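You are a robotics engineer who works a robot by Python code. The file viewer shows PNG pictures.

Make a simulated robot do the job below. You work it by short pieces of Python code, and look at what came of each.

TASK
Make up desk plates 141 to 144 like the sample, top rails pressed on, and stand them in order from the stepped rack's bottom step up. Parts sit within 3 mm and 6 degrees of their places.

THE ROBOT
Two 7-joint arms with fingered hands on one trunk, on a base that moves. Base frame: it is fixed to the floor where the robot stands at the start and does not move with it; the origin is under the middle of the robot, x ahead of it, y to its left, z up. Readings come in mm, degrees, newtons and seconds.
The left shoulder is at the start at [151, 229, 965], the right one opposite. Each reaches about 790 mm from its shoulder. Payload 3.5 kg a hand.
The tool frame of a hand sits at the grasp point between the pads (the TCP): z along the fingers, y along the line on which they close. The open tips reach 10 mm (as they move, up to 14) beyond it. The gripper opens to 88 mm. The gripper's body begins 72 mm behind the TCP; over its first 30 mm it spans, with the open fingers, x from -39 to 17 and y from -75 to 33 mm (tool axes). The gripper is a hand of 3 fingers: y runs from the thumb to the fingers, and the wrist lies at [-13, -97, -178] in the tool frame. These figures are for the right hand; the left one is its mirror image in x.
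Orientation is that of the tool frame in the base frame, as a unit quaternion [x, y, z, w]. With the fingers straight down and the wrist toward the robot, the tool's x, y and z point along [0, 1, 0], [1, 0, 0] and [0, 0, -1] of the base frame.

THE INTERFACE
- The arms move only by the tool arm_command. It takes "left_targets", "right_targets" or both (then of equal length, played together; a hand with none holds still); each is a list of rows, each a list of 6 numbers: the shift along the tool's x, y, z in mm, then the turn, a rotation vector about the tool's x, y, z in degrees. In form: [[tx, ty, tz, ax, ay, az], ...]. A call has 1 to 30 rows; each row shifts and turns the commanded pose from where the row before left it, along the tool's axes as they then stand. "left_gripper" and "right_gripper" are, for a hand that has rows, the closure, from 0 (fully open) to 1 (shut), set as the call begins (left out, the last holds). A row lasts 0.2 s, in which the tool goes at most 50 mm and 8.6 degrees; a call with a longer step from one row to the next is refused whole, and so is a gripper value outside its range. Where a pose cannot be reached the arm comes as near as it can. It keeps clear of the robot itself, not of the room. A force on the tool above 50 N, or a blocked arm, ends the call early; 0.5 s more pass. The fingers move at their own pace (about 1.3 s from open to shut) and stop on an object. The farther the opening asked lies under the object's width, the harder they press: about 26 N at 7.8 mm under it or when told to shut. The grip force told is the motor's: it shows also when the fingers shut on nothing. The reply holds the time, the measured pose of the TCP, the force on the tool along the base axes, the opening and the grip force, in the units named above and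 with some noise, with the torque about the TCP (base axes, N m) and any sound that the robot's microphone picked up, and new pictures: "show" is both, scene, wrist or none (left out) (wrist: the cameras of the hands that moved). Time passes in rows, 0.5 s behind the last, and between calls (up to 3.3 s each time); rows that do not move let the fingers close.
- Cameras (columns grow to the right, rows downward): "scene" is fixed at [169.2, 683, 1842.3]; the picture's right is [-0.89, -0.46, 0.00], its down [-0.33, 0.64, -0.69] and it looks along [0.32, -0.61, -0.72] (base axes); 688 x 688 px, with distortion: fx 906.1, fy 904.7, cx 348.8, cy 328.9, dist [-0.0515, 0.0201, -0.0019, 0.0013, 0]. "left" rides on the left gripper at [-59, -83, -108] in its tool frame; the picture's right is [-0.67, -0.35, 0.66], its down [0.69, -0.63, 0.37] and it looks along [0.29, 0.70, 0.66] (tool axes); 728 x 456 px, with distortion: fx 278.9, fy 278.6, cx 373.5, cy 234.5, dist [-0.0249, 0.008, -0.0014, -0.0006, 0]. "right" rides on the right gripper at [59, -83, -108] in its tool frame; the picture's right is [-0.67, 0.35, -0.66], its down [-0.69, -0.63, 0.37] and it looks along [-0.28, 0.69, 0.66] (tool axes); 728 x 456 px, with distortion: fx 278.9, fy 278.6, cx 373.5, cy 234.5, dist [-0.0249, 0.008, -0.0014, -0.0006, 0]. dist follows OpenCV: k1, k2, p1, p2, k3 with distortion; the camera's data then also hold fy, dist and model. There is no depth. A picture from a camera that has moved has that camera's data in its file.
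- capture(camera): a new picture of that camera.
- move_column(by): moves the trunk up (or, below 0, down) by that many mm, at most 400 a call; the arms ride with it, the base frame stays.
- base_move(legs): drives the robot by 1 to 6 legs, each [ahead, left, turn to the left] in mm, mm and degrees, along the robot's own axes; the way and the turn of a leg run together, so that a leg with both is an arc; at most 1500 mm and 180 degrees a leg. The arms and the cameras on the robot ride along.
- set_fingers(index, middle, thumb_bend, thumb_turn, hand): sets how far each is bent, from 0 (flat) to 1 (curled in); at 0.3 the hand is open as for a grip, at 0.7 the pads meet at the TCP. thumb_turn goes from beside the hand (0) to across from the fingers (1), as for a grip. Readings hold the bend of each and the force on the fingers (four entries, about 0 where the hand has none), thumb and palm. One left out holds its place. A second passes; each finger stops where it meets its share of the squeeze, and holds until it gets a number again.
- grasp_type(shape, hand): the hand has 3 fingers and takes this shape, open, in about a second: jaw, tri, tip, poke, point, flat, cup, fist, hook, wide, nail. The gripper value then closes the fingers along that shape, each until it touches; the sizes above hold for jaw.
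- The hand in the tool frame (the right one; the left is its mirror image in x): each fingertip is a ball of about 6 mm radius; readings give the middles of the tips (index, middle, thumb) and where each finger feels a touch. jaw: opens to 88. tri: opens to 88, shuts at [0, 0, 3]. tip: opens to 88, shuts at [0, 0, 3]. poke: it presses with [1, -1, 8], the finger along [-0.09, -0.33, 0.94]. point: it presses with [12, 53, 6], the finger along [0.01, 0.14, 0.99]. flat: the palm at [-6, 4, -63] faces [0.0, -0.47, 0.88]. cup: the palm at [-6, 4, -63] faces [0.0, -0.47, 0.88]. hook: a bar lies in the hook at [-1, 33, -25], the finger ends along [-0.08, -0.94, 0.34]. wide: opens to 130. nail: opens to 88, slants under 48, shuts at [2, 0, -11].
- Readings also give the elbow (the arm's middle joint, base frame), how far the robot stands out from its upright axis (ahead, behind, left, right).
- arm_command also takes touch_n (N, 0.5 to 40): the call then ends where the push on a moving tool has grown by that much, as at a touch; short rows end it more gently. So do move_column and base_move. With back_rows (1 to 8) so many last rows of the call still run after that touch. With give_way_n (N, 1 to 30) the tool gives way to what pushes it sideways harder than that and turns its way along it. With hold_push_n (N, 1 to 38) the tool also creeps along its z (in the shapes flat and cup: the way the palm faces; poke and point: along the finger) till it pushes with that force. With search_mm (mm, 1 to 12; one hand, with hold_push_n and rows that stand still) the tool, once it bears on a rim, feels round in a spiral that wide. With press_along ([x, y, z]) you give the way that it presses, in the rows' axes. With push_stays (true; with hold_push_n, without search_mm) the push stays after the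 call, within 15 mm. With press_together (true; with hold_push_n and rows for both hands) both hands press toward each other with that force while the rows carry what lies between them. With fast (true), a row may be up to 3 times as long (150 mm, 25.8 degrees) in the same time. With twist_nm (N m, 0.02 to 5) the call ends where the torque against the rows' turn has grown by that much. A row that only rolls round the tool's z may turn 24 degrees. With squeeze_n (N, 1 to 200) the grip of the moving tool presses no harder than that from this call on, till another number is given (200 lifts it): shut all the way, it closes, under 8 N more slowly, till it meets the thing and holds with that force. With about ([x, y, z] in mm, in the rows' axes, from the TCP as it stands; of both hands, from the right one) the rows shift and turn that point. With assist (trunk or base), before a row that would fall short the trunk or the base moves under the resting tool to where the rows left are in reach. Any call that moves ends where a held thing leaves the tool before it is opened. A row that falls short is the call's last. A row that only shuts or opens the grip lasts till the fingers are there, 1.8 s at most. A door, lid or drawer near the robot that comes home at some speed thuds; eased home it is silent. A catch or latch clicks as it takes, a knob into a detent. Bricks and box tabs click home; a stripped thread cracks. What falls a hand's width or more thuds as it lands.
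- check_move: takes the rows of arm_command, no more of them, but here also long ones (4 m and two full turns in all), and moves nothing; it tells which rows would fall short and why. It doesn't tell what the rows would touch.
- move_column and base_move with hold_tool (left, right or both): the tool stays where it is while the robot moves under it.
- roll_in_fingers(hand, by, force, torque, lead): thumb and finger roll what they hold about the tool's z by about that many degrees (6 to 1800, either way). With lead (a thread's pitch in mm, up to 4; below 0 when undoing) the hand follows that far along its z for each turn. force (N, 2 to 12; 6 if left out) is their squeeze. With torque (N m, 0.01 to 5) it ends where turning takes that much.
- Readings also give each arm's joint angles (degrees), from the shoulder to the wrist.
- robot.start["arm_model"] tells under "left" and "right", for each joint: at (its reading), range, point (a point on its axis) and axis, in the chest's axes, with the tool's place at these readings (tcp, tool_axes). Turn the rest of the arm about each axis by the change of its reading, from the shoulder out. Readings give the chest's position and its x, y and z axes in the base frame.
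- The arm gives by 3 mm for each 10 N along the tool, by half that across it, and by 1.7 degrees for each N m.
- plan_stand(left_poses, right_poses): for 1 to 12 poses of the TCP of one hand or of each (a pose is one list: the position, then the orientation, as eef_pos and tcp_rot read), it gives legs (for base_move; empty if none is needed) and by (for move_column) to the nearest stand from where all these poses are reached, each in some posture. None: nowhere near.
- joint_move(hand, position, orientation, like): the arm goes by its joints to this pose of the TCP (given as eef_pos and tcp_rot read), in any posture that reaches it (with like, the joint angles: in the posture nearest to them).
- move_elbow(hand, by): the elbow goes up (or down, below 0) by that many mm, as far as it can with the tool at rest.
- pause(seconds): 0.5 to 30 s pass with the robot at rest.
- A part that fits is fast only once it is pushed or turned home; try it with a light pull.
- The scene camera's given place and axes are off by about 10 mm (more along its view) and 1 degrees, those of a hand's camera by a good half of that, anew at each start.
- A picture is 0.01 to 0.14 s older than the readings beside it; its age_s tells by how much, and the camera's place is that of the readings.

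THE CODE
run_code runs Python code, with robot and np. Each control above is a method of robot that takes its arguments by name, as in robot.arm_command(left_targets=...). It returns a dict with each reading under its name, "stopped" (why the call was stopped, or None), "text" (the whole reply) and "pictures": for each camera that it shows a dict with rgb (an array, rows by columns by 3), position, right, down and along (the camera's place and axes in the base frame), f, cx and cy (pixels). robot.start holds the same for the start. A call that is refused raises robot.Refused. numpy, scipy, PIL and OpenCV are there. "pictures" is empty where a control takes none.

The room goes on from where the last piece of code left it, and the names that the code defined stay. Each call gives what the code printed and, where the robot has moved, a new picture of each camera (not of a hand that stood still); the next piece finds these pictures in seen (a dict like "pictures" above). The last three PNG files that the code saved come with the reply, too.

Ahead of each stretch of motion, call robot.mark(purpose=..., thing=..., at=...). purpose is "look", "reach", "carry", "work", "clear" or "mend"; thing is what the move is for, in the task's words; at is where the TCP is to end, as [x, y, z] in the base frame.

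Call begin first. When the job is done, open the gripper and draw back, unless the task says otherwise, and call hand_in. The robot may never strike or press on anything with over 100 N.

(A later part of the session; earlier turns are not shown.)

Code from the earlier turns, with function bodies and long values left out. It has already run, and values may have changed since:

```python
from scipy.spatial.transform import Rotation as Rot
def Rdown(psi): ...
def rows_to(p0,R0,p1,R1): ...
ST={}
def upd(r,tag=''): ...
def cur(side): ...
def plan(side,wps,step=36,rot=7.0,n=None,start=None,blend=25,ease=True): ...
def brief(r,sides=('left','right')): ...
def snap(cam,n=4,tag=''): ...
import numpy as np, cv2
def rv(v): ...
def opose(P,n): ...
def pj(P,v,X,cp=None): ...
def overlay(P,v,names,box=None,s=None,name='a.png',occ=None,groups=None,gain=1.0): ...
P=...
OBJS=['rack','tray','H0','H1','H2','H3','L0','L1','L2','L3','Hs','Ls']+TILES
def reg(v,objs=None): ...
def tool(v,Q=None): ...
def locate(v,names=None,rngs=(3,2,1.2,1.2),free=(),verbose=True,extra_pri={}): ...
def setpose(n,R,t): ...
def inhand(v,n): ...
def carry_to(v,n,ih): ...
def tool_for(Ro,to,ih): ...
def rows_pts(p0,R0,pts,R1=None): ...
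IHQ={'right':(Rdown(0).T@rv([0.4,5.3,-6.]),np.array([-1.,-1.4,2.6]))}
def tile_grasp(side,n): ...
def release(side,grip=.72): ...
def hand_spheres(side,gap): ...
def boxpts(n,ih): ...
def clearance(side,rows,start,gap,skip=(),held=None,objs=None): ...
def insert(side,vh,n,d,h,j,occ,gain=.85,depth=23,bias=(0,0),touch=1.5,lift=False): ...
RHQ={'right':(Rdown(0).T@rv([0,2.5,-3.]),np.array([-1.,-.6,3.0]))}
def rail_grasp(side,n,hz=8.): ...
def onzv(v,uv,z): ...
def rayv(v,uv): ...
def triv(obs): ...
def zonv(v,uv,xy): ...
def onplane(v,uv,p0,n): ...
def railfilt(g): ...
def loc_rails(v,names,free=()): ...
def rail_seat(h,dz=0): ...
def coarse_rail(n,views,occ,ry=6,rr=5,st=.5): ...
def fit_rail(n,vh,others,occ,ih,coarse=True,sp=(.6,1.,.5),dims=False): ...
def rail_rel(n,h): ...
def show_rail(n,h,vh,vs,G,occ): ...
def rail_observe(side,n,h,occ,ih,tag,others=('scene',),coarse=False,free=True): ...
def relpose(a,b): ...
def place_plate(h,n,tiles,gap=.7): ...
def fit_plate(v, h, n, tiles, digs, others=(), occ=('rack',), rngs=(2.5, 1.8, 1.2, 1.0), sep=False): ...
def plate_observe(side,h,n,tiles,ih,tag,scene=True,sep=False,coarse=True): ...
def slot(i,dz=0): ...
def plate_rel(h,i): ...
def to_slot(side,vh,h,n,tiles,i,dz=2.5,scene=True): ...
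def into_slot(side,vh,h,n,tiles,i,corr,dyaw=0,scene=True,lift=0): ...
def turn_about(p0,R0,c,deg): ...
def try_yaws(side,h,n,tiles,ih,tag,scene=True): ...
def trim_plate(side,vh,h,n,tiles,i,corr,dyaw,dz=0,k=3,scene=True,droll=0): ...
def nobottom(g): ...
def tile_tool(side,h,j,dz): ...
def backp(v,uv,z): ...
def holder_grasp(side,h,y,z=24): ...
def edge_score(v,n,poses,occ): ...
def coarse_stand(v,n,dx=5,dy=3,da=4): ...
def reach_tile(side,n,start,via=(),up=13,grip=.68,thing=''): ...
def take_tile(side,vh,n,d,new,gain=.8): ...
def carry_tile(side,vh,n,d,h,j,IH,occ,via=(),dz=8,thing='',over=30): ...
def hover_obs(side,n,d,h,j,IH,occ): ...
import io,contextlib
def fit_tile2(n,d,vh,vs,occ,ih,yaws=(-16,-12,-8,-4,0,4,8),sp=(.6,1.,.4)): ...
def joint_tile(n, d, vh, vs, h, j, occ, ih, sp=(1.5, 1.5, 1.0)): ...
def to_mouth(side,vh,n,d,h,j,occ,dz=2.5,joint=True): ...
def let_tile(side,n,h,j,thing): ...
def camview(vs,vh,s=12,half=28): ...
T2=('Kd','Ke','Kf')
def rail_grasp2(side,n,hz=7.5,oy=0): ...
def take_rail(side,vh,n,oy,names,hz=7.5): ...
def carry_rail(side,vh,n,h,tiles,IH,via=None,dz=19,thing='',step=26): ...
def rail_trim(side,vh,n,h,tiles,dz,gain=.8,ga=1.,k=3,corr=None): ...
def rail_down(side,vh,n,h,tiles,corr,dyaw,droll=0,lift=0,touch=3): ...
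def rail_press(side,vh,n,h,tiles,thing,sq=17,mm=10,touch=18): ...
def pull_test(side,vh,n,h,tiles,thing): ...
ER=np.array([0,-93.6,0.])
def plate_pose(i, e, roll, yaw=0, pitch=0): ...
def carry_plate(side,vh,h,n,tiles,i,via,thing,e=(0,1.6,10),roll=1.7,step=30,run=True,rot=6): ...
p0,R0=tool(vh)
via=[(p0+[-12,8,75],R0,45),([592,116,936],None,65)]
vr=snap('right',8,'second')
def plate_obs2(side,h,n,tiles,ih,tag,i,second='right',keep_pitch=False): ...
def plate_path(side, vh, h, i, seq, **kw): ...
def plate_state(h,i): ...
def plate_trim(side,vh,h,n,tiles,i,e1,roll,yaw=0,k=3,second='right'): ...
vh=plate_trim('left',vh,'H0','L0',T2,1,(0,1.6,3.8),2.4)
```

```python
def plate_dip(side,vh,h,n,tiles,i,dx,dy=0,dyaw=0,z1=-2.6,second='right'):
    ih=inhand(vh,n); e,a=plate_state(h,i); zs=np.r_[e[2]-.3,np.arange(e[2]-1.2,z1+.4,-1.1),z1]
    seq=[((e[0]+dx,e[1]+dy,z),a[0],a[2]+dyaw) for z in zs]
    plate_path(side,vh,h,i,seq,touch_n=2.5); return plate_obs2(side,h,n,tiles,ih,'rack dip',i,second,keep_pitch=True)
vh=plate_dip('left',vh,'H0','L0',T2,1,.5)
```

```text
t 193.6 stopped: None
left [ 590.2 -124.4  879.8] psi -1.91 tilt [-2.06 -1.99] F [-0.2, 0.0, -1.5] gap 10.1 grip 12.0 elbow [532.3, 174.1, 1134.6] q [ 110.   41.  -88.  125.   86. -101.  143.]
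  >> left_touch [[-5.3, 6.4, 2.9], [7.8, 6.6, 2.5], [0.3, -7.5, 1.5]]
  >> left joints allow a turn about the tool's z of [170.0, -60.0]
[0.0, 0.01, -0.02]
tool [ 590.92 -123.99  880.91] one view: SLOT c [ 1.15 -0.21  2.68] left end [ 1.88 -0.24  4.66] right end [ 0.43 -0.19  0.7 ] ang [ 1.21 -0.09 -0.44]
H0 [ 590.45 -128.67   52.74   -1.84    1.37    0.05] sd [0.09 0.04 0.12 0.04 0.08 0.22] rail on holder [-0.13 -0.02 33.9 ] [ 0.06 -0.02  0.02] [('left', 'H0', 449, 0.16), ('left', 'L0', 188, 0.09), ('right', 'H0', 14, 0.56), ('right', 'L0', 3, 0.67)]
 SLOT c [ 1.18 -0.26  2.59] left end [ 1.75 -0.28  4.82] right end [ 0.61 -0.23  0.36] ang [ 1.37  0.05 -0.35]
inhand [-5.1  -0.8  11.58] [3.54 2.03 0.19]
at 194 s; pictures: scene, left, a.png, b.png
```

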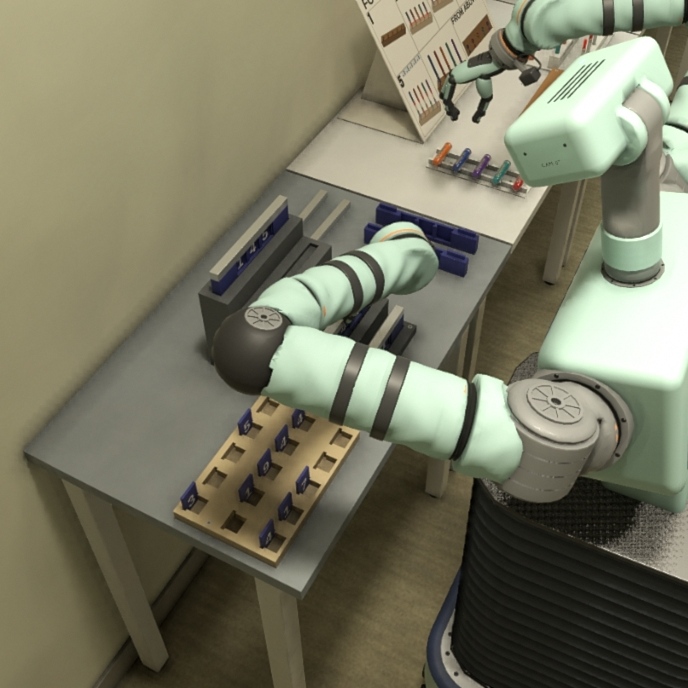

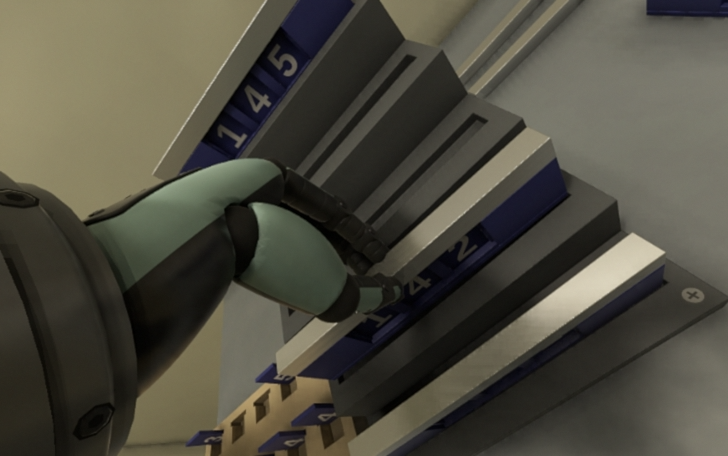

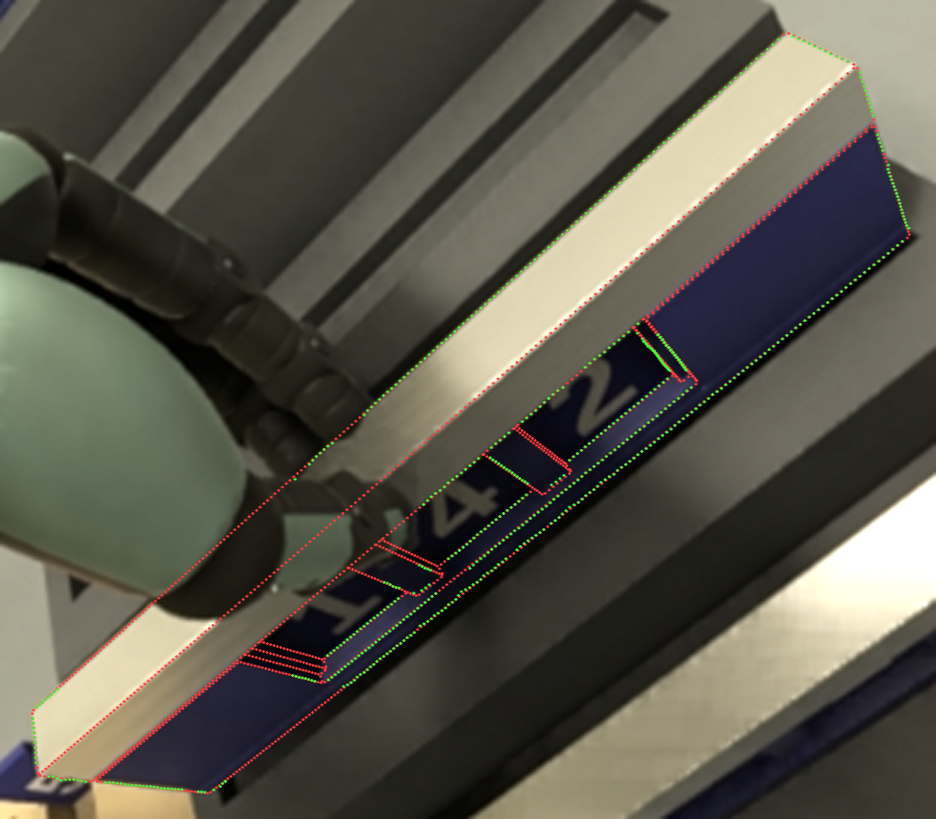

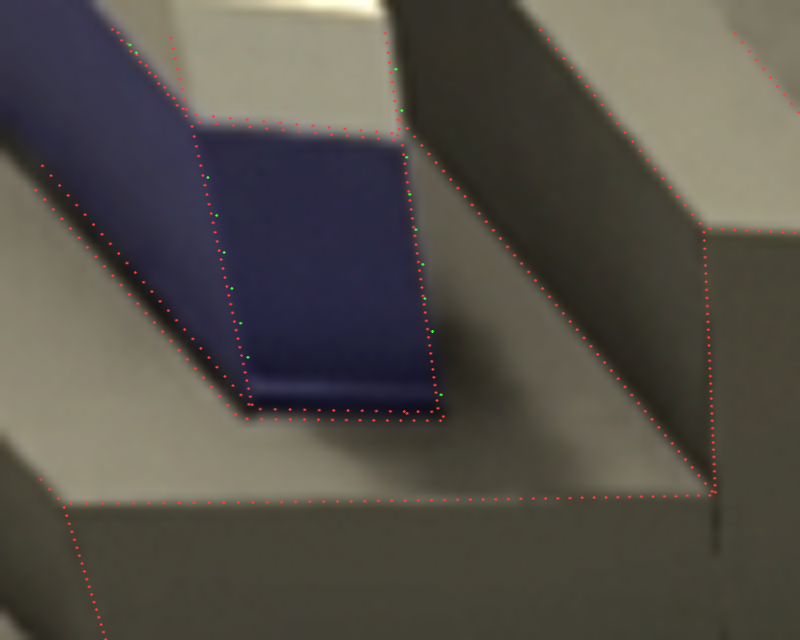

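```python
ih=inhand(vh,'L0'); e,a=plate_state('H0',1); print(e,a)
robot.mark(purpose='mend',thing='plate 142: right end off the slot lip',at=[float(x) for x in tool(vh)[0]+[-1,.3,-1.5]])
seq=[(e+[-.2,.2,0],a[0],a[2]+.1),(e+[-.45,.4,-.2],a[0],a[2]+.25),(e+[-.45,.4,-.6],a[0],a[2]+.25),(e+[-.45,.4,-1.1],a[0],a[2]+.25)]
plate_path('left',vh,'H0',1,seq,touch_n=2.5); vh=plate_obs2('left','H0','L0',T2,ih,'rack dip2',1,keep_pitch=True)
```

```text
[ 0.61 -0.23  0.36] [ 1.37  0.05 -0.35]
t 194.6 stopped: None
left [ 587.9 -122.8  878.4] psi -1.91 tilt [-2.06 -1.99] F [0.2, -0.4, -0.8] gap 10.0 grip 11.9 elbow [533.2, 172.7, 1134.4] q [ 110.   41.  -89.  125.   86. -102.  144.]
  >> left_touch [[-4.6, 5.9, 2.5], [9.4, 6.4, 2.5], [0.1, -7.2, 1.8]]
  >> left joints allow a turn about the tool's z of [170.0, -60.0]
[0.01, -0.02, -0.01]
tool [ 589.09 -123.69  878.7 ] one view: SLOT c [-0.42  1.92  0.13] left end [-1.51  1.73  5.97] right end [ 0.66  2.11 -5.72] ang [ 3.58 -0.19  0.66]
H0 [ 588.9  -126.46   50.27   -0.82    3.62   -0.16] sd [0.1  0.06 0.12 0.04 0.09 0.25] rail on holder [-0.09  0.   33.89] [ 0.06 -0.01  0.  ] [('left', 'H0', 266, 0.15), ('left', 'L0', 190, 0.1), ('right', 'H0', 13, 0.14), ('right', 'L0', 5, 0.11)]
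 SLOT c [-0.43  1.91  0.12] left end [-1.54  1.72  6.02] right end [ 0.68  2.11 -5.78] ang [ 3.62 -0.14  0.68]
inhand [-4.47 -0.63 11.89] [5.8  1.84 1.15]
at 195 s; pictures: scene, a.png, b.png
```

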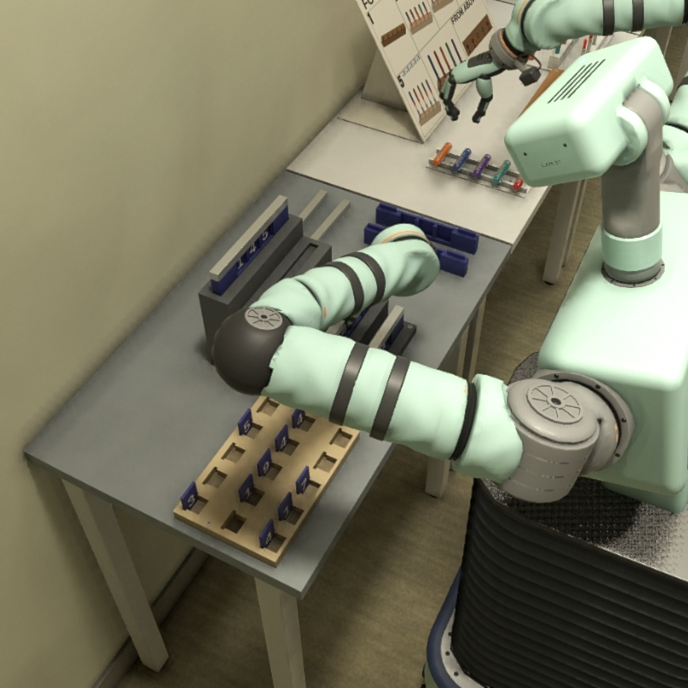

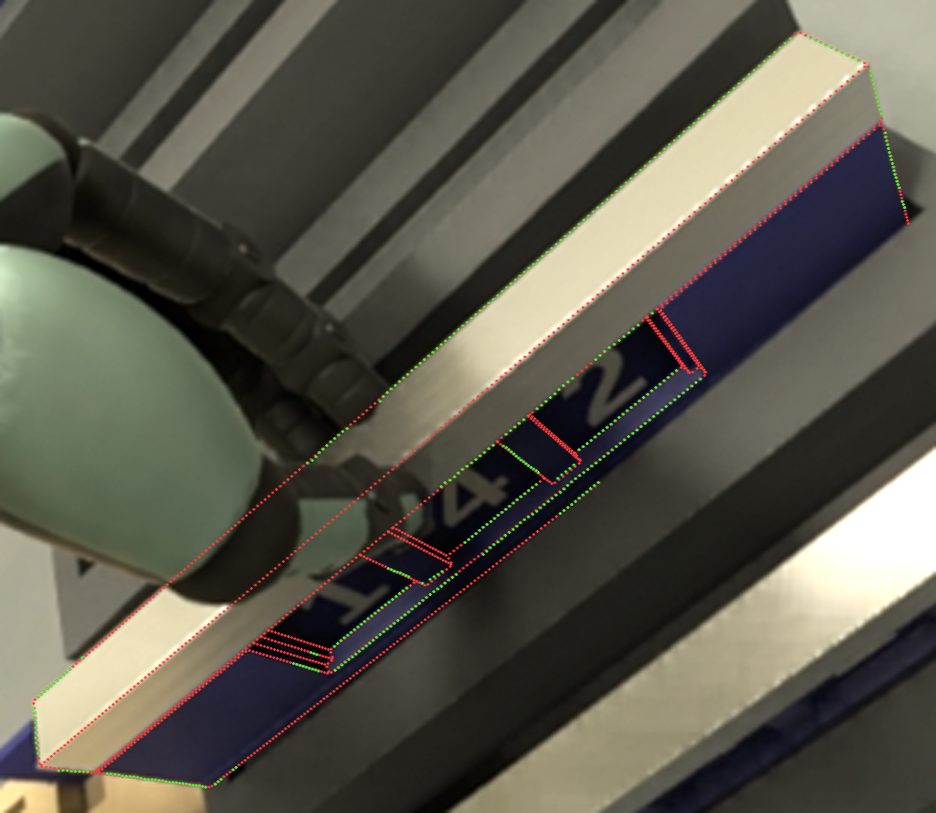

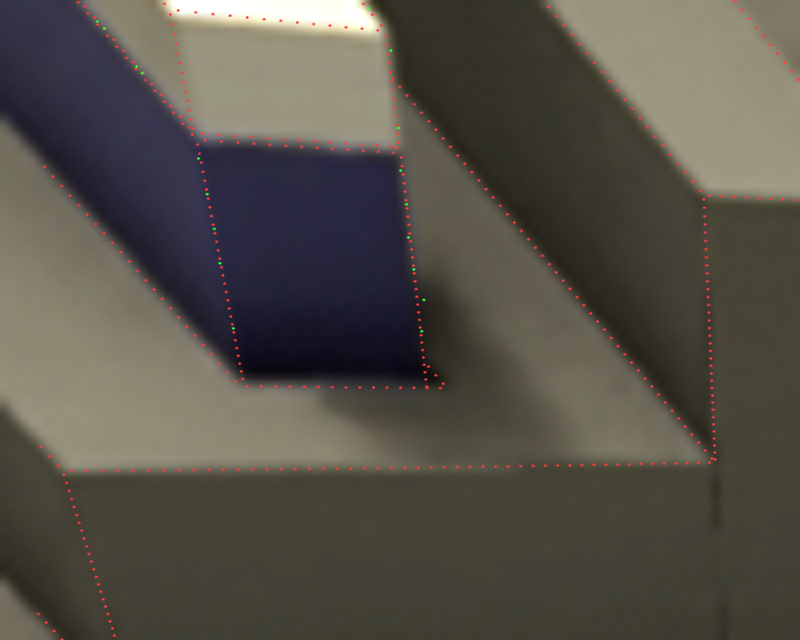

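```python
def plate_seat(side,vh,h,n,tiles,i,thing,cx=None,ey=-.1,yaw1=0,second='right',frac=1.):
    ih=inhand(vh,n); e,a=plate_state(h,i); cen=e[0]-93.6*np.radians(a[2]); cx=cen*.5 if cx is None else cx
    robot.mark(purpose='carry',thing=thing,at=[float(x) for x in tool(vh)[0]+[0,0,-5.8-(e[2]+93.6*np.radians(a[0]))]])
    seq=[]
    for f in(.45,1):
        yw=a[2]+(yaw1-a[2])*f; seq.append(((cen+(cx-cen)*f+93.6*np.radians(yw),e[1]+(ey-e[1])*f,e[2]),a[0],yw))
    ex=seq[-1][0][0]; nn=max(int(np.ceil(a[0]/.6)),2)
    for f in np.linspace(0,1,nn+1)[1:]: seq.append(((ex,ey,e[2]+(-5.5-e[2])*f),a[0]*(1-f),yaw1))
    for z in(-6.3,-7.1,-7.9,-8.7,-9.5): seq.append(((ex,ey,z),0,yaw1))
    plate_path(side,vh,h,i,seq,touch_n=3); return plate_obs2(side,h,n,tiles,ih,'rack seated',i,second,keep_pitch=True)
vh=plate_seat('left',vh,'H0','L0',T2,1,'plate 142 down into the second slot')
```

```text
t 197.1 stopped: stopped in row 10 (left hand): the force on the tool changed by as much as was asked; the commanded pose now lies on the row's line, as far along as the tool got
left [ 590.3 -122.2  875.6] psi -2.42 tilt [-5.3  -1.75] F [0.2, -0.6, -0.7] gap 10.1 grip 12.4 elbow [531.0, 184.3, 1122.3] q [108.  43. -88. 126.  82. -99. 143.]
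  >> left_touch [[-5.7, 5.6, 3.5], [9.2, 6.3, 2.9], [0.1, -8.4, 1.9]]
  >> left joints allow a turn about the tool's z of [180.0, -70.0]
  >> stopped in row 10 (left hand) the force on the tool changed by as much as was asked; the commanded pose now lies on the row's line, as far along as the tool got
[0.0, 0.0, -0.01]
tool [ 590.34 -123.26  875.2 ] one view: SLOT c [ 0.37  0.94 -2.92] left end [ 0.4   0.9  -0.13] right end [ 0.35  0.98 -5.7 ] ang [ 1.71  0.28 -0.01]
H0 [ 589.68 -127.5    47.19   -1.44    1.82    0.37] sd [0.1  0.06 0.13 0.04 0.09 0.26] rail on holder [-0.08  0.   33.85] [ 0.05 -0.    0.01] [('left', 'H0', 253, 0.16), ('left', 'L0', 193, 0.09), ('right', 'H0', 14, 0.22), ('right', 'L0', 6, 0.1)]
 SLOT c [ 0.38  0.89 -2.96] left end [0.3  0.85 0.02] right end [ 0.47  0.94 -5.94] ang [1.82 0.37 0.06]
inhand [-4.28 -0.72 11.72] [7.11 2.34 1.03]
at 197 s; pictures: scene, left, a.png, b.png
```

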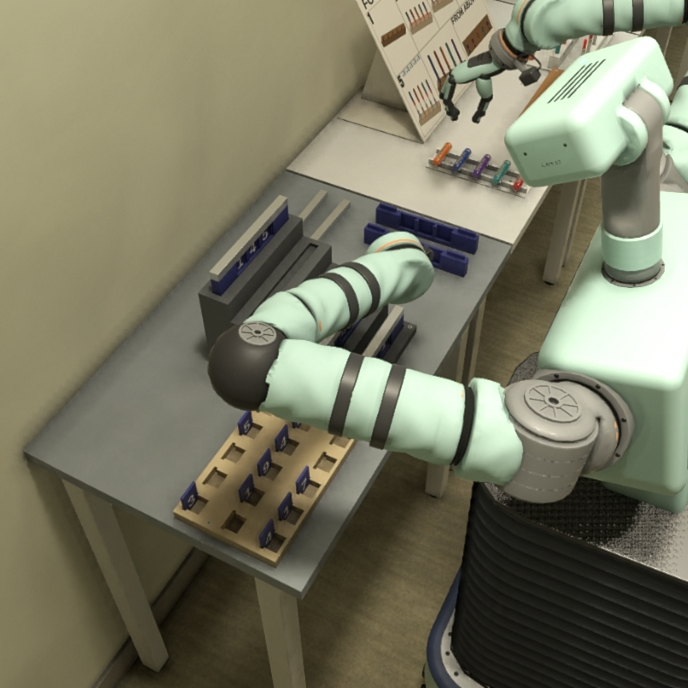

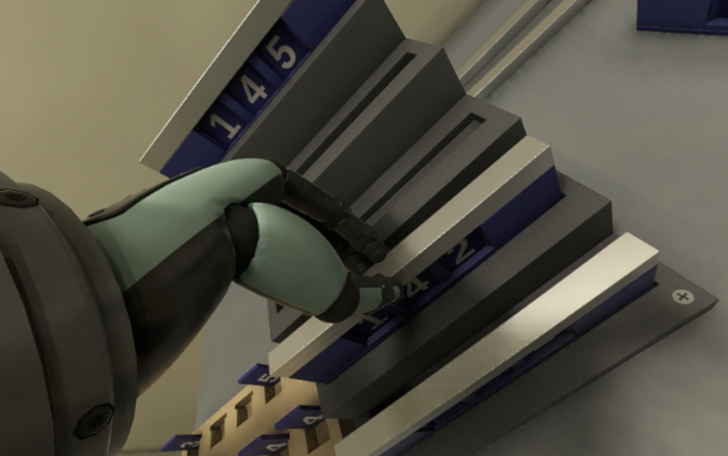

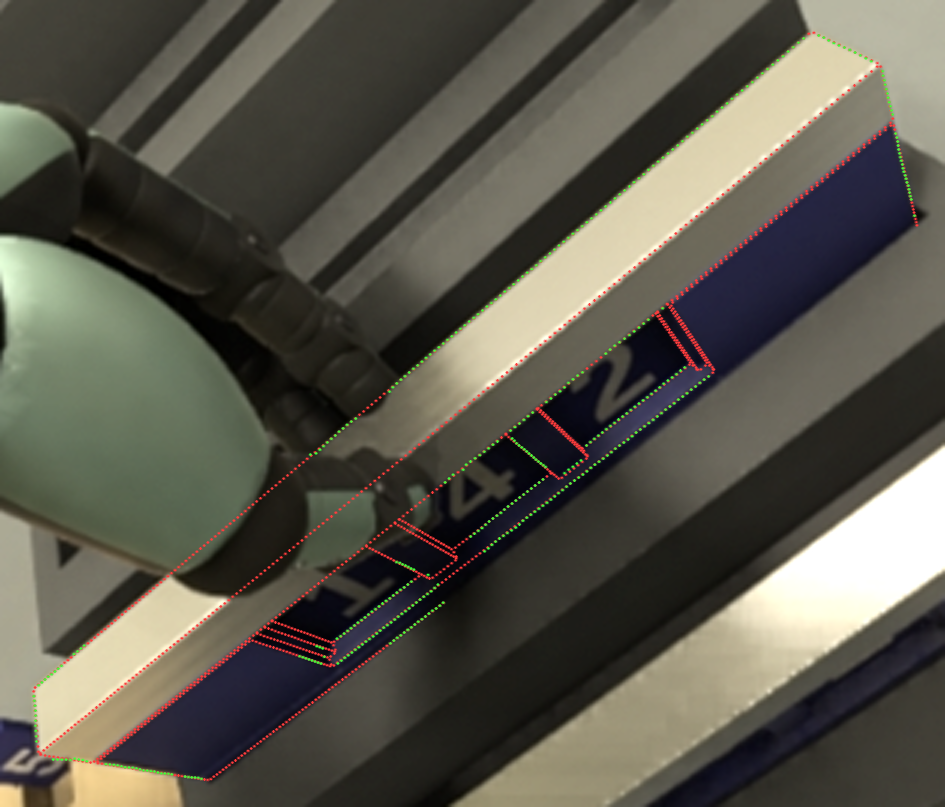

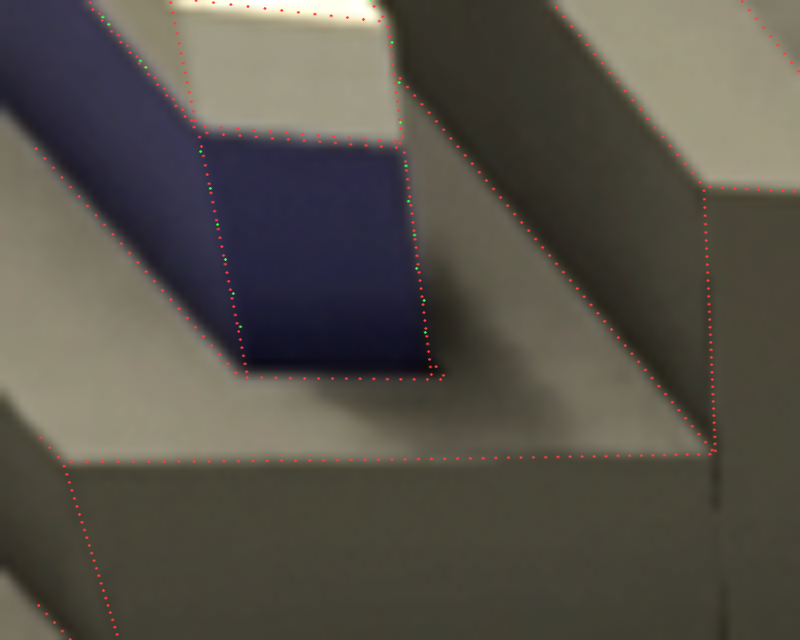

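```python
ih=inhand(vh,'L0'); p0,R0=tool(vh)
robot.mark(purpose='mend',thing='plate 142: left end off the slot lip',at=[float(x) for x in p0+[0,0,-3]])
pts=[p0+[0,y,z] for y,z in((-.5,0),(-1,-.1),(-1.1,-.6),(-.9,-1.4),(-.6,-2.2),(-.3,-3),(-.2,-3.8),(-.2,-4.6),(-.2,-5.4),(-.2,-6.2))]
r=upd(robot.arm_command(left_targets=rows_pts(p0,R0,pts),touch_n=3.5)); brief(r,['left'])
ihx=(ih[0]@rv([-1.5,0,0]),ih[1])
vh=plate_obs2('left','H0','L0',T2,ihx,'rack seated',1,keep_pitch=True)
```

```text
t 199.4 stopped: stopped in row 9 (left hand): the force on the tool changed by as much as was asked; the commanded pose now lies on the row's line, as far along as the tool got
left [ 590.7 -123.5  871.8] psi -2.33 tilt [-5.63 -1.91] F [-0.3, 0.2, 0.0] gap 8.7 grip 11.8 elbow [531.3, 185.4, 1120.0] q [107.  43. -88. 126.  81. -99. 143.]
  >> left_touch [[-4.5, 5.8, 2.6], [9.9, 6.1, 3.7], [0.6, -8.2, 2.9]]
  >> left joints allow a turn about the tool's z of [70.0, -20.0]
  >> stopped in row 9 (left hand) the force on the tool changed by as much as was asked; the commanded pose now lies on the row's line, as far along as the tool got
tool [ 590.4  -123.24  872.15] one view: SLOT c [ 0.73  0.05 -5.97] left end [ 1.02  0.05 -6.23] right end [ 0.44  0.05 -5.7 ] ang [-0.16 -0.14 -0.18]
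H0 [ 590.   -128.39   44.16   -1.61   -0.07   -0.05] sd [0.11 0.06 0.13 0.05 0.1  0.27] rail on holder [-0.08 -0.01 33.75] [ 0.05 -0.   -0.05] [('left', 'H0', 240, 0.13), ('left', 'L0', 200, 0.09), ('right', 'H0', 13, 0.15), ('right', 'L0', 5, 0.09)]
 SLOT c [ 0.73  0.01 -5.99] left end [ 0.92  0.01 -6.1 ] right end [ 0.53  0.01 -5.87] ang [-0.07 -0.05 -0.12]
inhand [-4.   -0.73 11.79] [5.58 2.1  0.78]
at 199 s; pictures: scene, left, a.png, b.png
```

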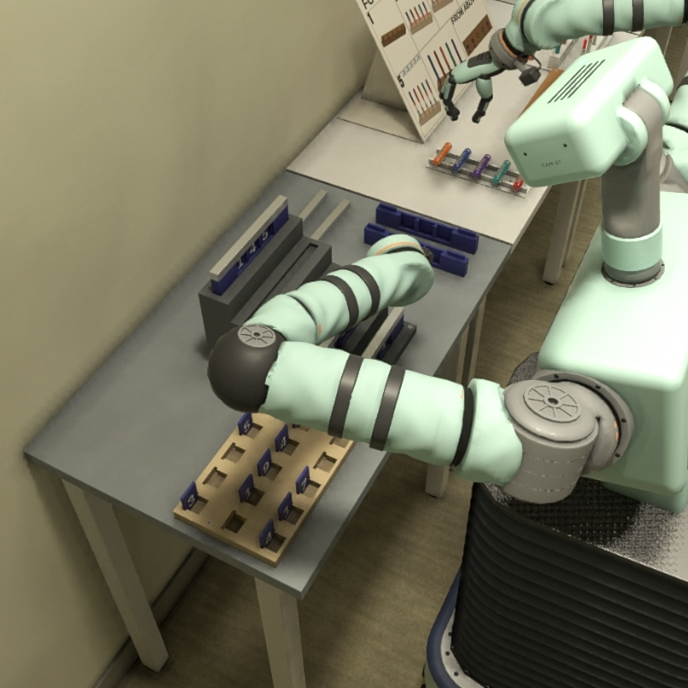

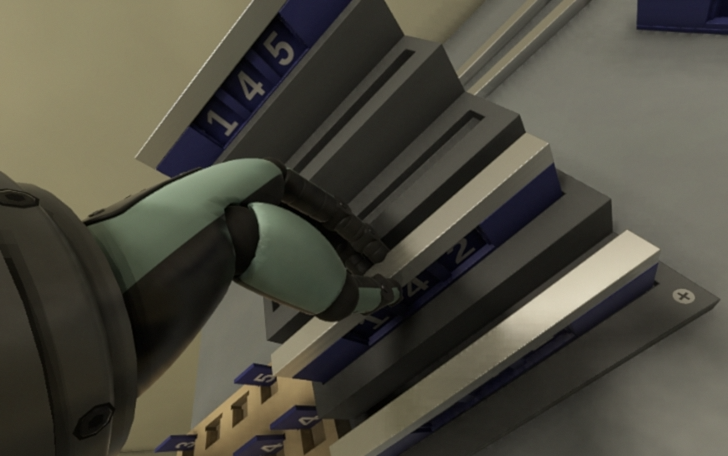

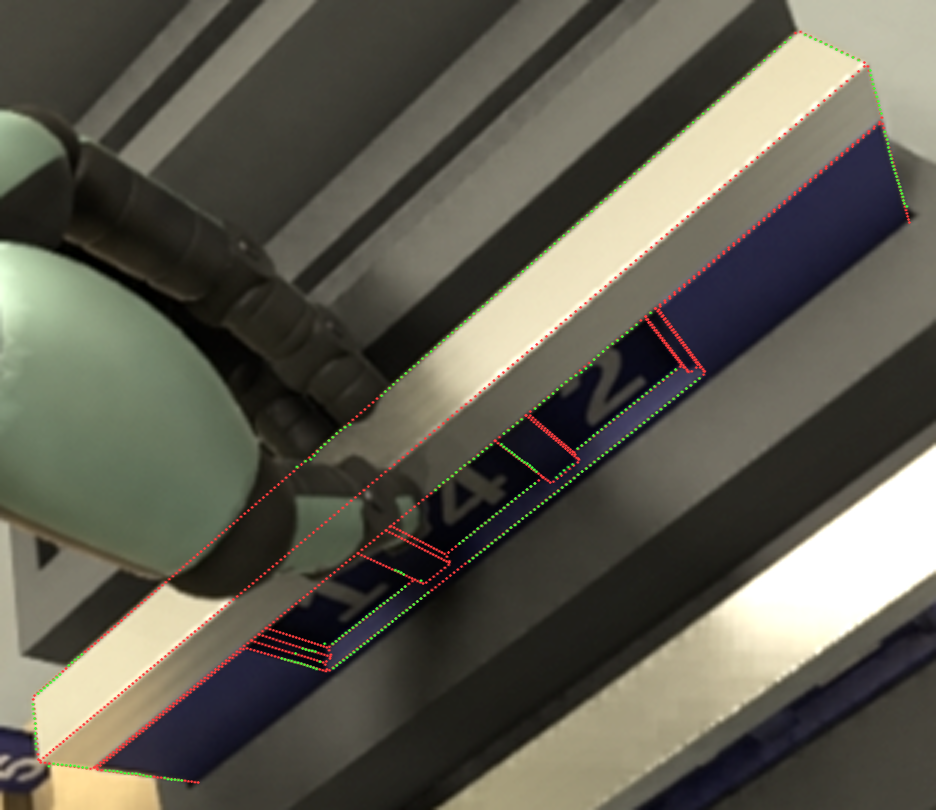

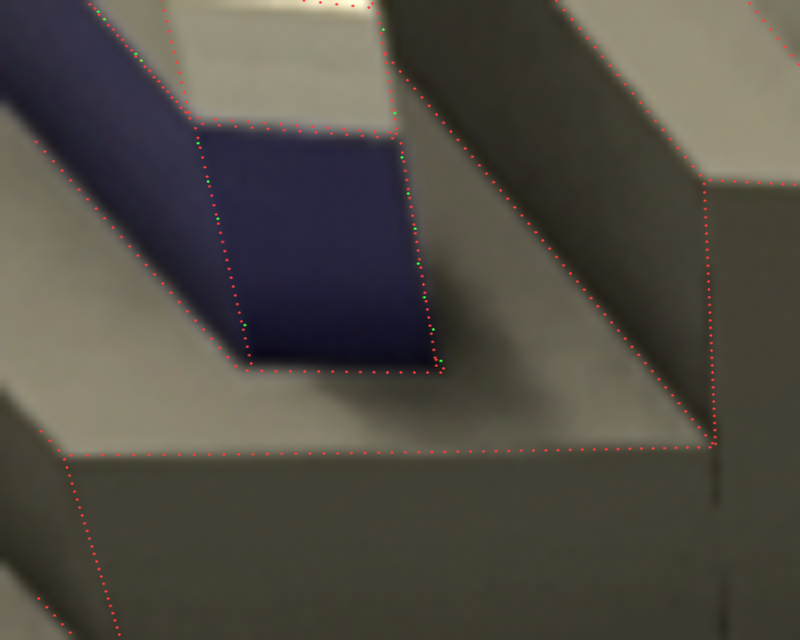

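```python
IHQ['left']=(Rdown(0).T@rv([0,6.5,-5]),np.array([1.5,-1.6,2.6]))
for n in ['H0','L0']+list(T2):
    if n not in OBJS: OBJS.append(n)
def seqs():
    out=[]
    for h,ts,l,i in(('H2',('K13','K11','K24'),'L1',2),('H3',('K03','K10','K04'),'L2',3)):
        for k,j in zip(ts,(1,0,-1)):
            p,R=tile_grasp('left',k); q,Q=tile_tool('left',h,j,-23)
            out.append((k,[(p+[0,0,70],R),(p,R),(p+[0,0,90],R),(np.array([560,-130,965.]),Rdown(-45)),(q+[0,0,80],Q),(q,Q),(q+[0,0,80],Q),(np.array([560,-130,965.]),Rdown(-45))]))
        p,R=rail_grasp2('left',l); pk,Rh=rail_seat(h); Q=Rh@RHQ['left'][0].T; q=pk+[0,0,11]
        s,Rs=slot(i); S=Rs@RHQ['left'][0].T
        out.append((l,[(q+[0,0,80],Q),(p+[0,0,80],R),(p,R),(p+[0,0,90],R),(q+[0,0,60],Q),(q,Q),(q+[0,0,100],Q),(s+[0,-200,110],S),(s+[0,0,100],S),(s+[0,0,38],S),(s+[0,0,110],S)]))
    return out
def dry(sh,verbose=False):
    res=[]
    for nm,sq in seqs():
        p,R=cur('left'); rows=[]
        for p1,R1 in sq:
            p1=p1-np.array(sh); rows.append([float(x) for x in rows_to(p,R,p1,R1)]); p,R=p1,R1
        try: t=robot.check_move(left_targets=rows)['text']
        except robot.Refused as e: t='REF '+str(e)
        ok='every row is in reach' in t; res.append((nm,ok))
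        if verbose and not ok: print(nm,t[:420].replace('\n',' | '))
    return res
for sh in([20,-225,0],[0,-225,0],[20,-260,0],[0,-190,0]):
    print(sh,dry(sh,verbose=sh==[20,-225,0]))
```

```text
K03 left hand would fall short: row 1, 2, 3 (row 1: joint 4, 6 at its end (1 is at the shoulder); short by 347.0 mm and 7.0 degrees; another posture of the arm reaches the last pose; with assist the robot looks for a place from which the rows are in reach) | left fingertips at the last pose, as now bent (base frame): [[543.0, 87.0, 961.0], [554.0, 97.0, 961.0], [532.0, 106.0, 961.0]]
K04 left hand would fall short: row 1 (row 1: joint 4, 6 at its end (1 is at the shoulder); short by 388.0 mm and 6.0 degrees; another posture of the arm reaches the last pose; with assist the robot looks for a place from which the rows are in reach) | left fingertips at the last pose, as now bent (base frame): [[543.0, 87.0, 961.0], [554.0, 96.0, 961.0], [532.0, 106.0, 961.0]]
[20, -225, 0] [('K13', True), ('K11', True), ('K24', True), ('L1', True), ('K03', False), ('K10', True), ('K04', False), ('L2', True)]
[0, -225, 0] [('K13', True), ('K11', True), ('K24', True), ('L1', True), ('K03', False), ('K10', True), ('K04', False), ('L2', True)]
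[20, -260, 0] [('K13', True), ('K11', True), ('K24', True), ('L1', True), ('K03', False), ('K10', True), ('K04', False), ('L2', True)]
[0, -190, 0] [('K13', True), ('K11', True), ('K24', True), ('L1', True), ('K03', False), ('K10', True), ('K04', False), ('L2', True)]
at 199 s; pictures: scene
```

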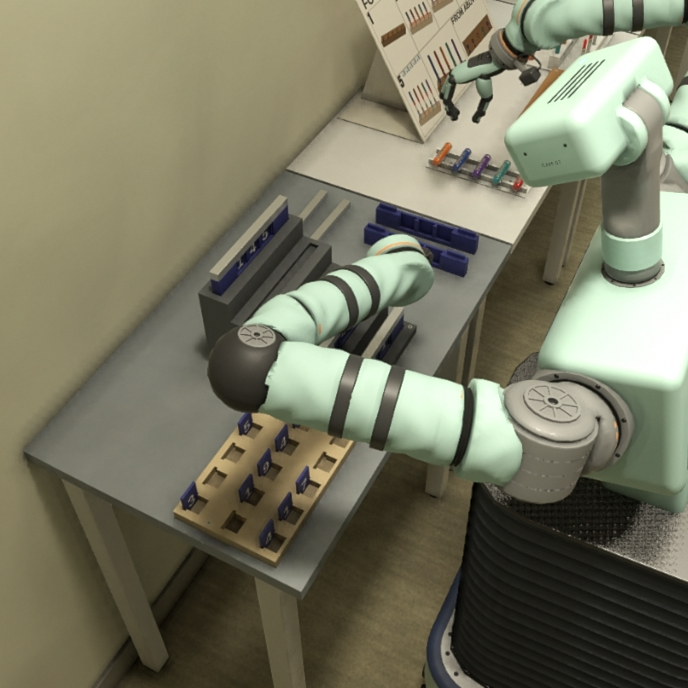

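```python
MID=(np.array([575,-130,950.]),Rdown(-42))
def seqs():
    out=[]
    for h,ts,l,i in(('H2',('K13','K11','K24'),'L1',2),('H3',('K03','K10','K04'),'L2',3)):
        for k,j in zip(ts,(1,0,-1)):
            p,R=tile_grasp('left',k); q,Q=tile_tool('left',h,j,-23)
            out.append((k,[MID,(p+[0,0,70],R),(p,R),(p+[0,0,90],R),MID,(q+[0,0,80],Q),(q,Q),(q+[0,0,80],Q),MID]))
        p,R=rail_grasp2('left',l); pk,Rh=rail_seat(h); Q=Rh@RHQ['left'][0].T; q=pk+[0,0,11]
        s,Rs=slot(i); S=Rs@RHQ['left'][0].T
        out.append((l,[MID,(q+[0,0,80],Q),(p+[0,0,80],R),(p,R),(p+[0,0,90],R),(q+[0,0,60],Q),(q,Q),(q+[0,0,100],Q),(s+[0,-230,110],S),(s+[0,0,100],S),(s+[0,0,38],S),(s+[0,0,110],S)]))
    return out
def dry(sh,verbose=False):
    res=[]
    for nm,sq in seqs():
        p,R=cur('left'); rows=[]
        for p1,R1 in [(np.array([640,-100,930.])+sh,Rdown(-20))]+sq:
            p1=p1-np.array(sh); rows.append([float(x) for x in rows_to(p,R,p1,R1)]); p,R=p1,R1
        try: t=robot.check_move(left_targets=rows)['text']
        except robot.Refused as e: t='REF '+str(e)
        ok='every row is in reach' in t; res.append((nm,ok))
        if verbose and not ok: print('   ',nm,t[:170].replace('\n',' | '))
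    return res
for sh in([20,-225,0],[0,-225,0],[-25,-225,0],[-50,-225,0],[0,-160,0],[-25,-280,0],[0,-320,0]):
    print(sh,[n for n,ok in dry(np.array(sh,float),verbose=True) if not ok])
print(ST['stands out'],ST['robot x, y, heading'],[ (j['range']) for j in robot.start['arm_model']['left']['joints']] if 'joints' in robot.start['arm_model']['left'] else robot.start['arm_model']['left'])
```

```text
[20, -225, 0] []
[0, -225, 0] []
[-25, -225, 0] []
[-50, -225, 0] []
[0, -160, 0] []
[-25, -280, 0] []
[0, -320, 0] []
[499.0, 234.0, 373.0, 566.0] [132.6, -123.0, -0.0] {'at': [170.05, 39.09, -78.74, 70.99, 154.34, -133.08, 118.6], 'range': [[-66.0, 170.0], [-23.0, 147.0], [-147.0, 147.0], [2.0, 144.0], [-164.0, 164.0], [-164.0, 164.0], [-172.0, 172.0]], 'point': [[36.1, 174.4, -0.2], [39.5, 230.1, 37.5], [53.6, 238.0, 126.4], [82.9, 228.0, 336.9], [81.8, 157.1, 401.4], [67.8, -18.5, 483.6], [116.3, -18.6, 457.7]], 'axis': [[0.0005, -0.9557, -0.2942], [-0.9856, -0.0503, 0.1614], [-0.1566, -0.0875, -0.9838], [0.9791, -0.145, -0.143], [0.072, 0.9033, -0.423], [-0.7996, 0.4135, -0.4355], [-0.8818, 0.0011, 0.4716]], 'slides': [False, False, False, False, False, False, False], 'tcp': [230.5, -31.5, 363.1], 'tool_axes': [[0.0, 1.0, -0.0023], [0.9073, 0.0009, 0.4204], [0.4204, -0.0021, -0.9073]]}
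at 199 s; pictures: scene
```

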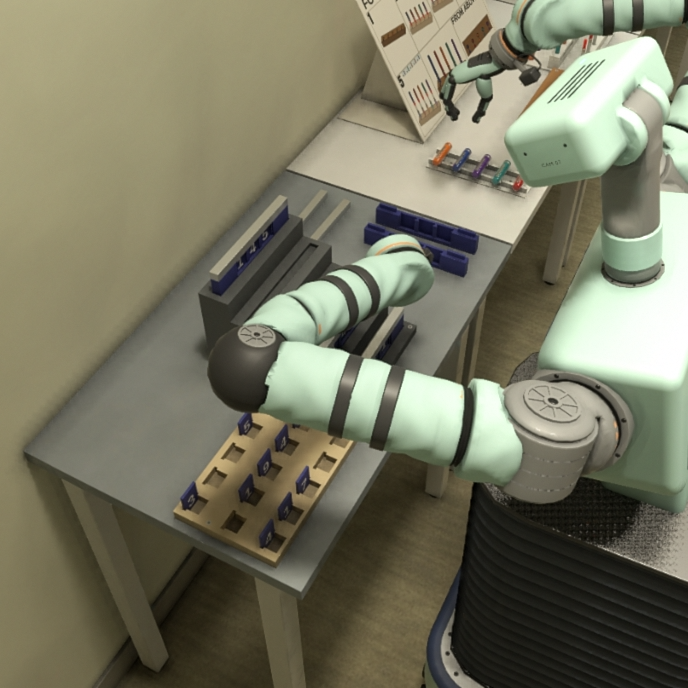

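```python
p0,R0=cur('left'); robot.mark(purpose='clear',thing='plate 142',at=[float(x) for x in p0+[0,0,55]])
r=release('left',.77); print(r['left_fingertips'],r['left_finger forces'])
v=snap('left',8,'142 released'); reg(v,OBJS); locate(v,names=['rack','Hs','Ls','H1','L3'])
G=fit_plate(v,'H0','L0',T2,None,[],rngs=(1.2,1.,1.)); plate_rel('H0',1)
p0,R0=tool(v); pg,Rg=tile_grasp('left','K13')
via=[(p0+[0,0,58],R0,30),([622,40,925],Rg,70)]
wps=via+[(pg+[0,0,55],Rg,32),(pg+[0,0,13],Rg)]
rows=plan('left',wps,start=(p0,R0)); clearance('left',rows[1:],(p0+R0@np.array(rows[0][:3]),R0@rv(rows[0][3:])),28)
rows+=rows_pts(pg+[0,0,13],Rg,[pg,pg+[0,0,50],pg+[15,-10,118]])
print(robot.check_move(left_targets=rows)['text'][:250])
```

```text
t 200.6 stopped: None
left [ 590.7 -122.6  870.7] psi -2.48 tilt [-5.64 -2.07] F [-0.3, 0.7, -0.3] gap 19.3 grip 0.0 elbow [531.3, 185.4, 1120.0] q [107.  43. -88. 127.  81. -99. 144.]
  >> left_mean force [0.12, 0.18, 0.05]
  >> right_mean force [0.05, 0.13, 0.2]
  >> left joints allow a turn about the tool's z of [70.0, -20.0]
[[-5.2, 14.9, 3.8], [9.3, 16.4, 3.7], [0.7, -16.2, 3.4]] [0.1, 0.0, 0.1, 0.0, 0.0, 0.1]
148 left 142 released 1709 med 0.23 [-0.63  0.1   1.16  0.01  0.01  0.08]
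 tool [ 590.01 -123.14  871.57] psi -2.37 [-5.65 -2.  ]
H0 [ 589.83 -127.88   44.44   -1.83   -0.45   -0.08] sd [0.09 0.1  0.14 0.1  0.16 0.16] rail on holder [-0.14 -0.01 33.81] [ 0.11 -0.03 -0.15] [('left', 'H0', 248, 0.12), ('left', 'L0', 248, 0.08)]
 SLOT c [ 0.54  0.51 -5.71] left end [ 1.09  0.51 -6.45] right end [-0.    0.52 -4.97] ang [-0.45 -0.08 -0.33]
clear [(11.5, 'K13', 'hand', 10, 10)]
every row is in reach
left fingertips at the last pose, as now bent (base frame): [[625.0, 139.0, 940.0], [625.0, 154.0, 940.0], [593.0, 143.0, 936.0]]
at 201 s; pictures: scene, left
```

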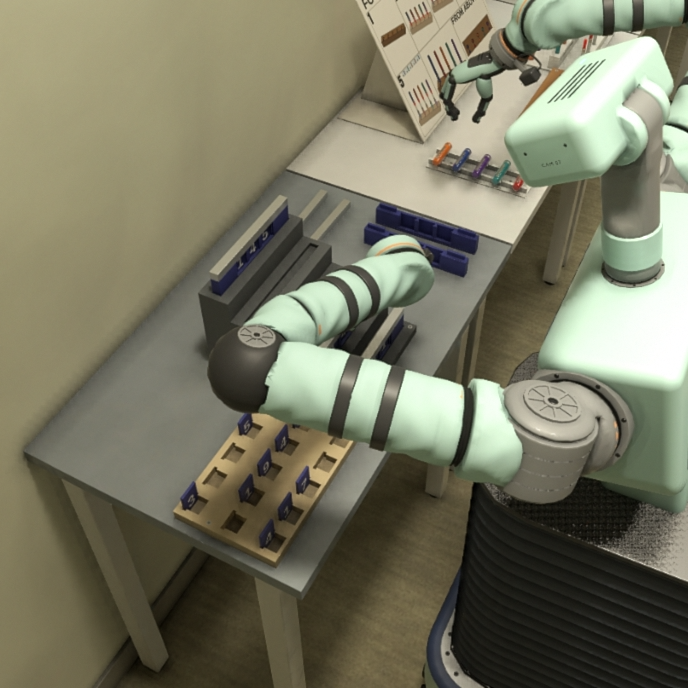

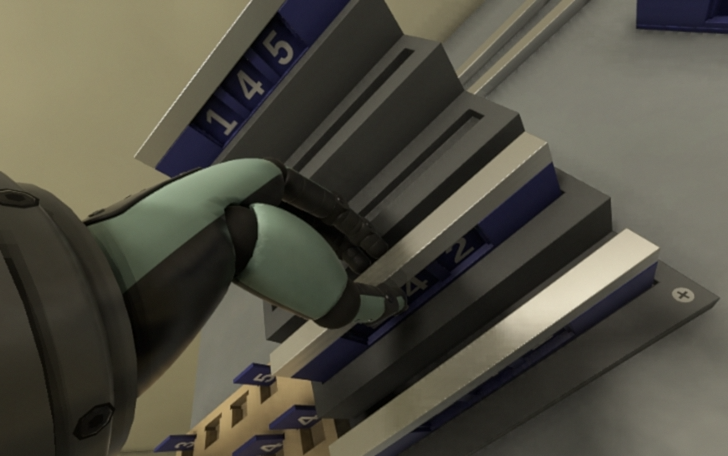

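```python
def fix_plate(h,n,tiles,i,c,yaw):
    pk,Rk=slot(i); R=Rk@rv([0,0,yaw]); setpose(n,R,pk+Rk@[c[0]-.08,c[1],-5.95+33.8]); place_plate(h,n,tiles,gap=.8)
fix_plate('H0','L0',T2,1,(.7,.05),-.12)
vh=reach_tile('left','K13',(p0,R0),via=via,thing="tile '1' for plate 143")
```

```text
clear [(11.5, 'K13', 'hand', 10, 10)]
t 203.5 stopped: None
left [594.2 152.1 836. ] psi 3.43 tilt [ 0.02 -6.16] F [0.1, 0.1, -0.2] gap 25.8 grip 0.2 elbow [349.4, 389.8, 1118.3] q [ 83.  94. -87. 141.  52. -72. 113.]
  >> left joints allow a turn about the tool's z of [30.0, -40.0]
149 left pre K13 1146 med 0.15 [ 0.64  0.08  0.67 -0.06 -0.   -0.03]
 tool [594.79 151.7  835.94] psi 3.36 [ 0.03 -6.08]
K13 [592.14 153.66   5.    -1.04   0.    -0.14] err [ 1.26 -0.56 12.26]
at 203 s; pictures: scene, left, a.png
```

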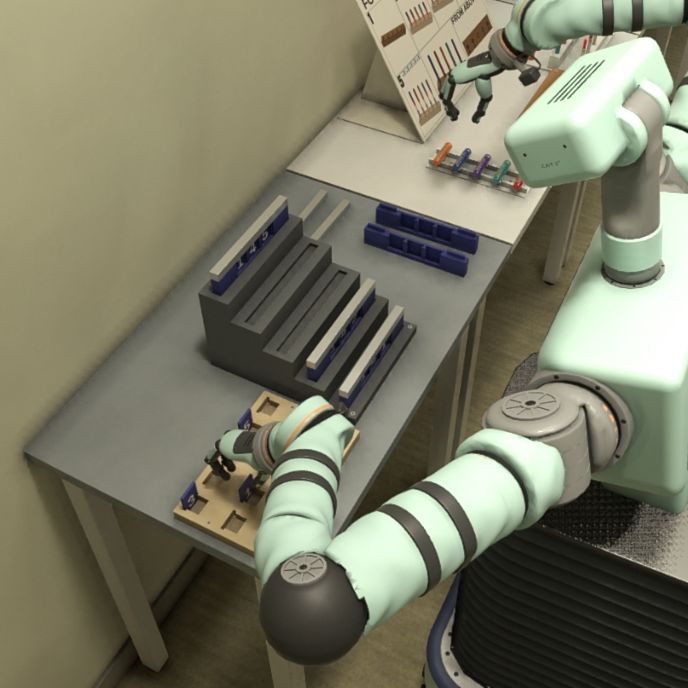

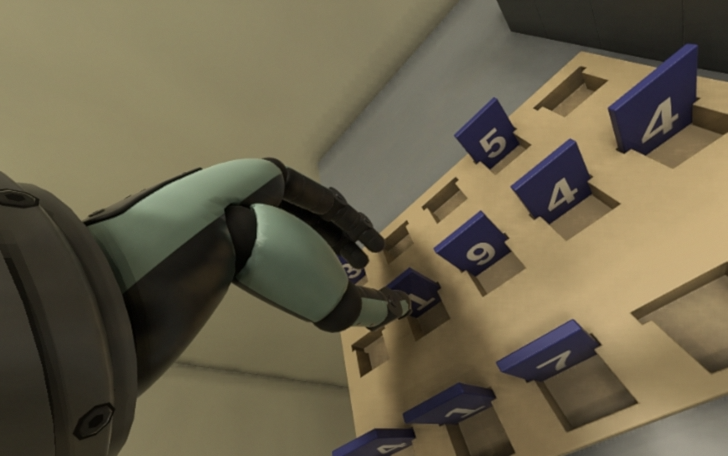

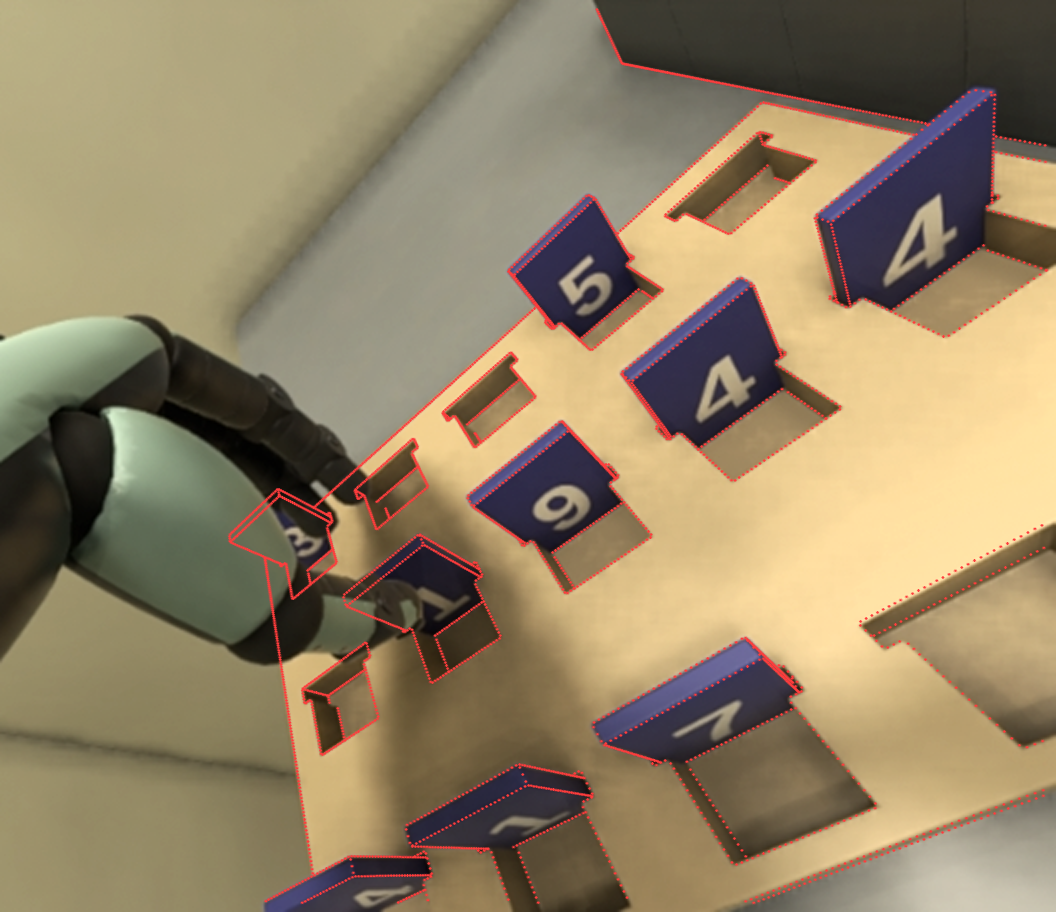

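```python
vs=snap('scene',6,'two in'); reg(vs,OBJS)
print('card foot',backp(vs,(423,140),782.9),backp(vs,(500,55),782.9),'pens',backp(vs,(435,160),790),backp(vs,(527,188),790),'wood',backp(vs,(553,72),800))
u=pj(P,vs,opose(P,'H0')[1][None]+[0,0,20])[0].astype(int)
overlay(P,vs,['H1','L3','H0','L0','rack'],occ=OBJS,box=(u[0]-70,u[1]-70,u[0]+80,u[1]+90),s=6,gain=1.3,name='b.png')
vh,IH=take_tile('left',vh,'K13','1','Kg',gain=.4)
```

```text
card foot [ 702.97 -703.65] [  675.65 -1069.68] pens [ 653.66 -645.38] [ 469.43 -641.89] wood [  543.59 -1026.7 ]
t 204.2 stopped: None
left [593.1 153.6 823.8] psi 3.36 tilt [-0.13 -6.66] F [0.8, -0.3, -0.5] gap 25.8 grip 0.1 elbow [352.7, 392.9, 1112.4] q [ 81.  93. -88. 141.  48. -71. 115.]
  >> left joints allow a turn about the tool's z of [40.0, -40.0]
t 205.7 stopped: None
left [593.1 153.6 824. ] psi 3.36 tilt [-0.13 -6.66] F [-2.1, -0.1, 0.2] gap 0.0 grip 12.0 elbow [352.7, 392.9, 1112.4] q [ 81.  94. -88. 141.  48. -71. 115.]
  >> left_mean force [-0.34, 0.04, -0.13]
  >> left_touch [[-5.1, 0.7, 3.0], [9.0, 2.6, 3.0], [0.0, -2.4, 2.4]]
  >> right_mean force [0.1, 0.17, 0.01]
  >> left joints allow a turn about the tool's z of [40.0, -40.0]
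[[-5.1, 5.6, 3.7], [9.4, 6.5, 2.5], [-0.2, -6.5, 1.9]] [4.9, 3.6, 0.0, 0.0, 9.6, 0.0]
151 left grip K13 1161 med 0.16 [ 0.49 -0.11  0.29 -0.07 -0.04  0.06]
 tool [593.6  152.53 824.57] psi 3.41 [-0.17 -6.71]
K13 [593.04 154.48   4.92  -1.44   2.96  -1.78] sd [0.16 0.14 0.18 0.56 0.26 0.34] [('left', 48, 0.16), ('left', 65, 0.16)] pin [-0.85 -0.15  0.14] inhand [ 2.34 -4.72 36.46] [ 3.17  4.81 -4.99]
at 206 s; pictures: scene, left, b.png, a.png
```

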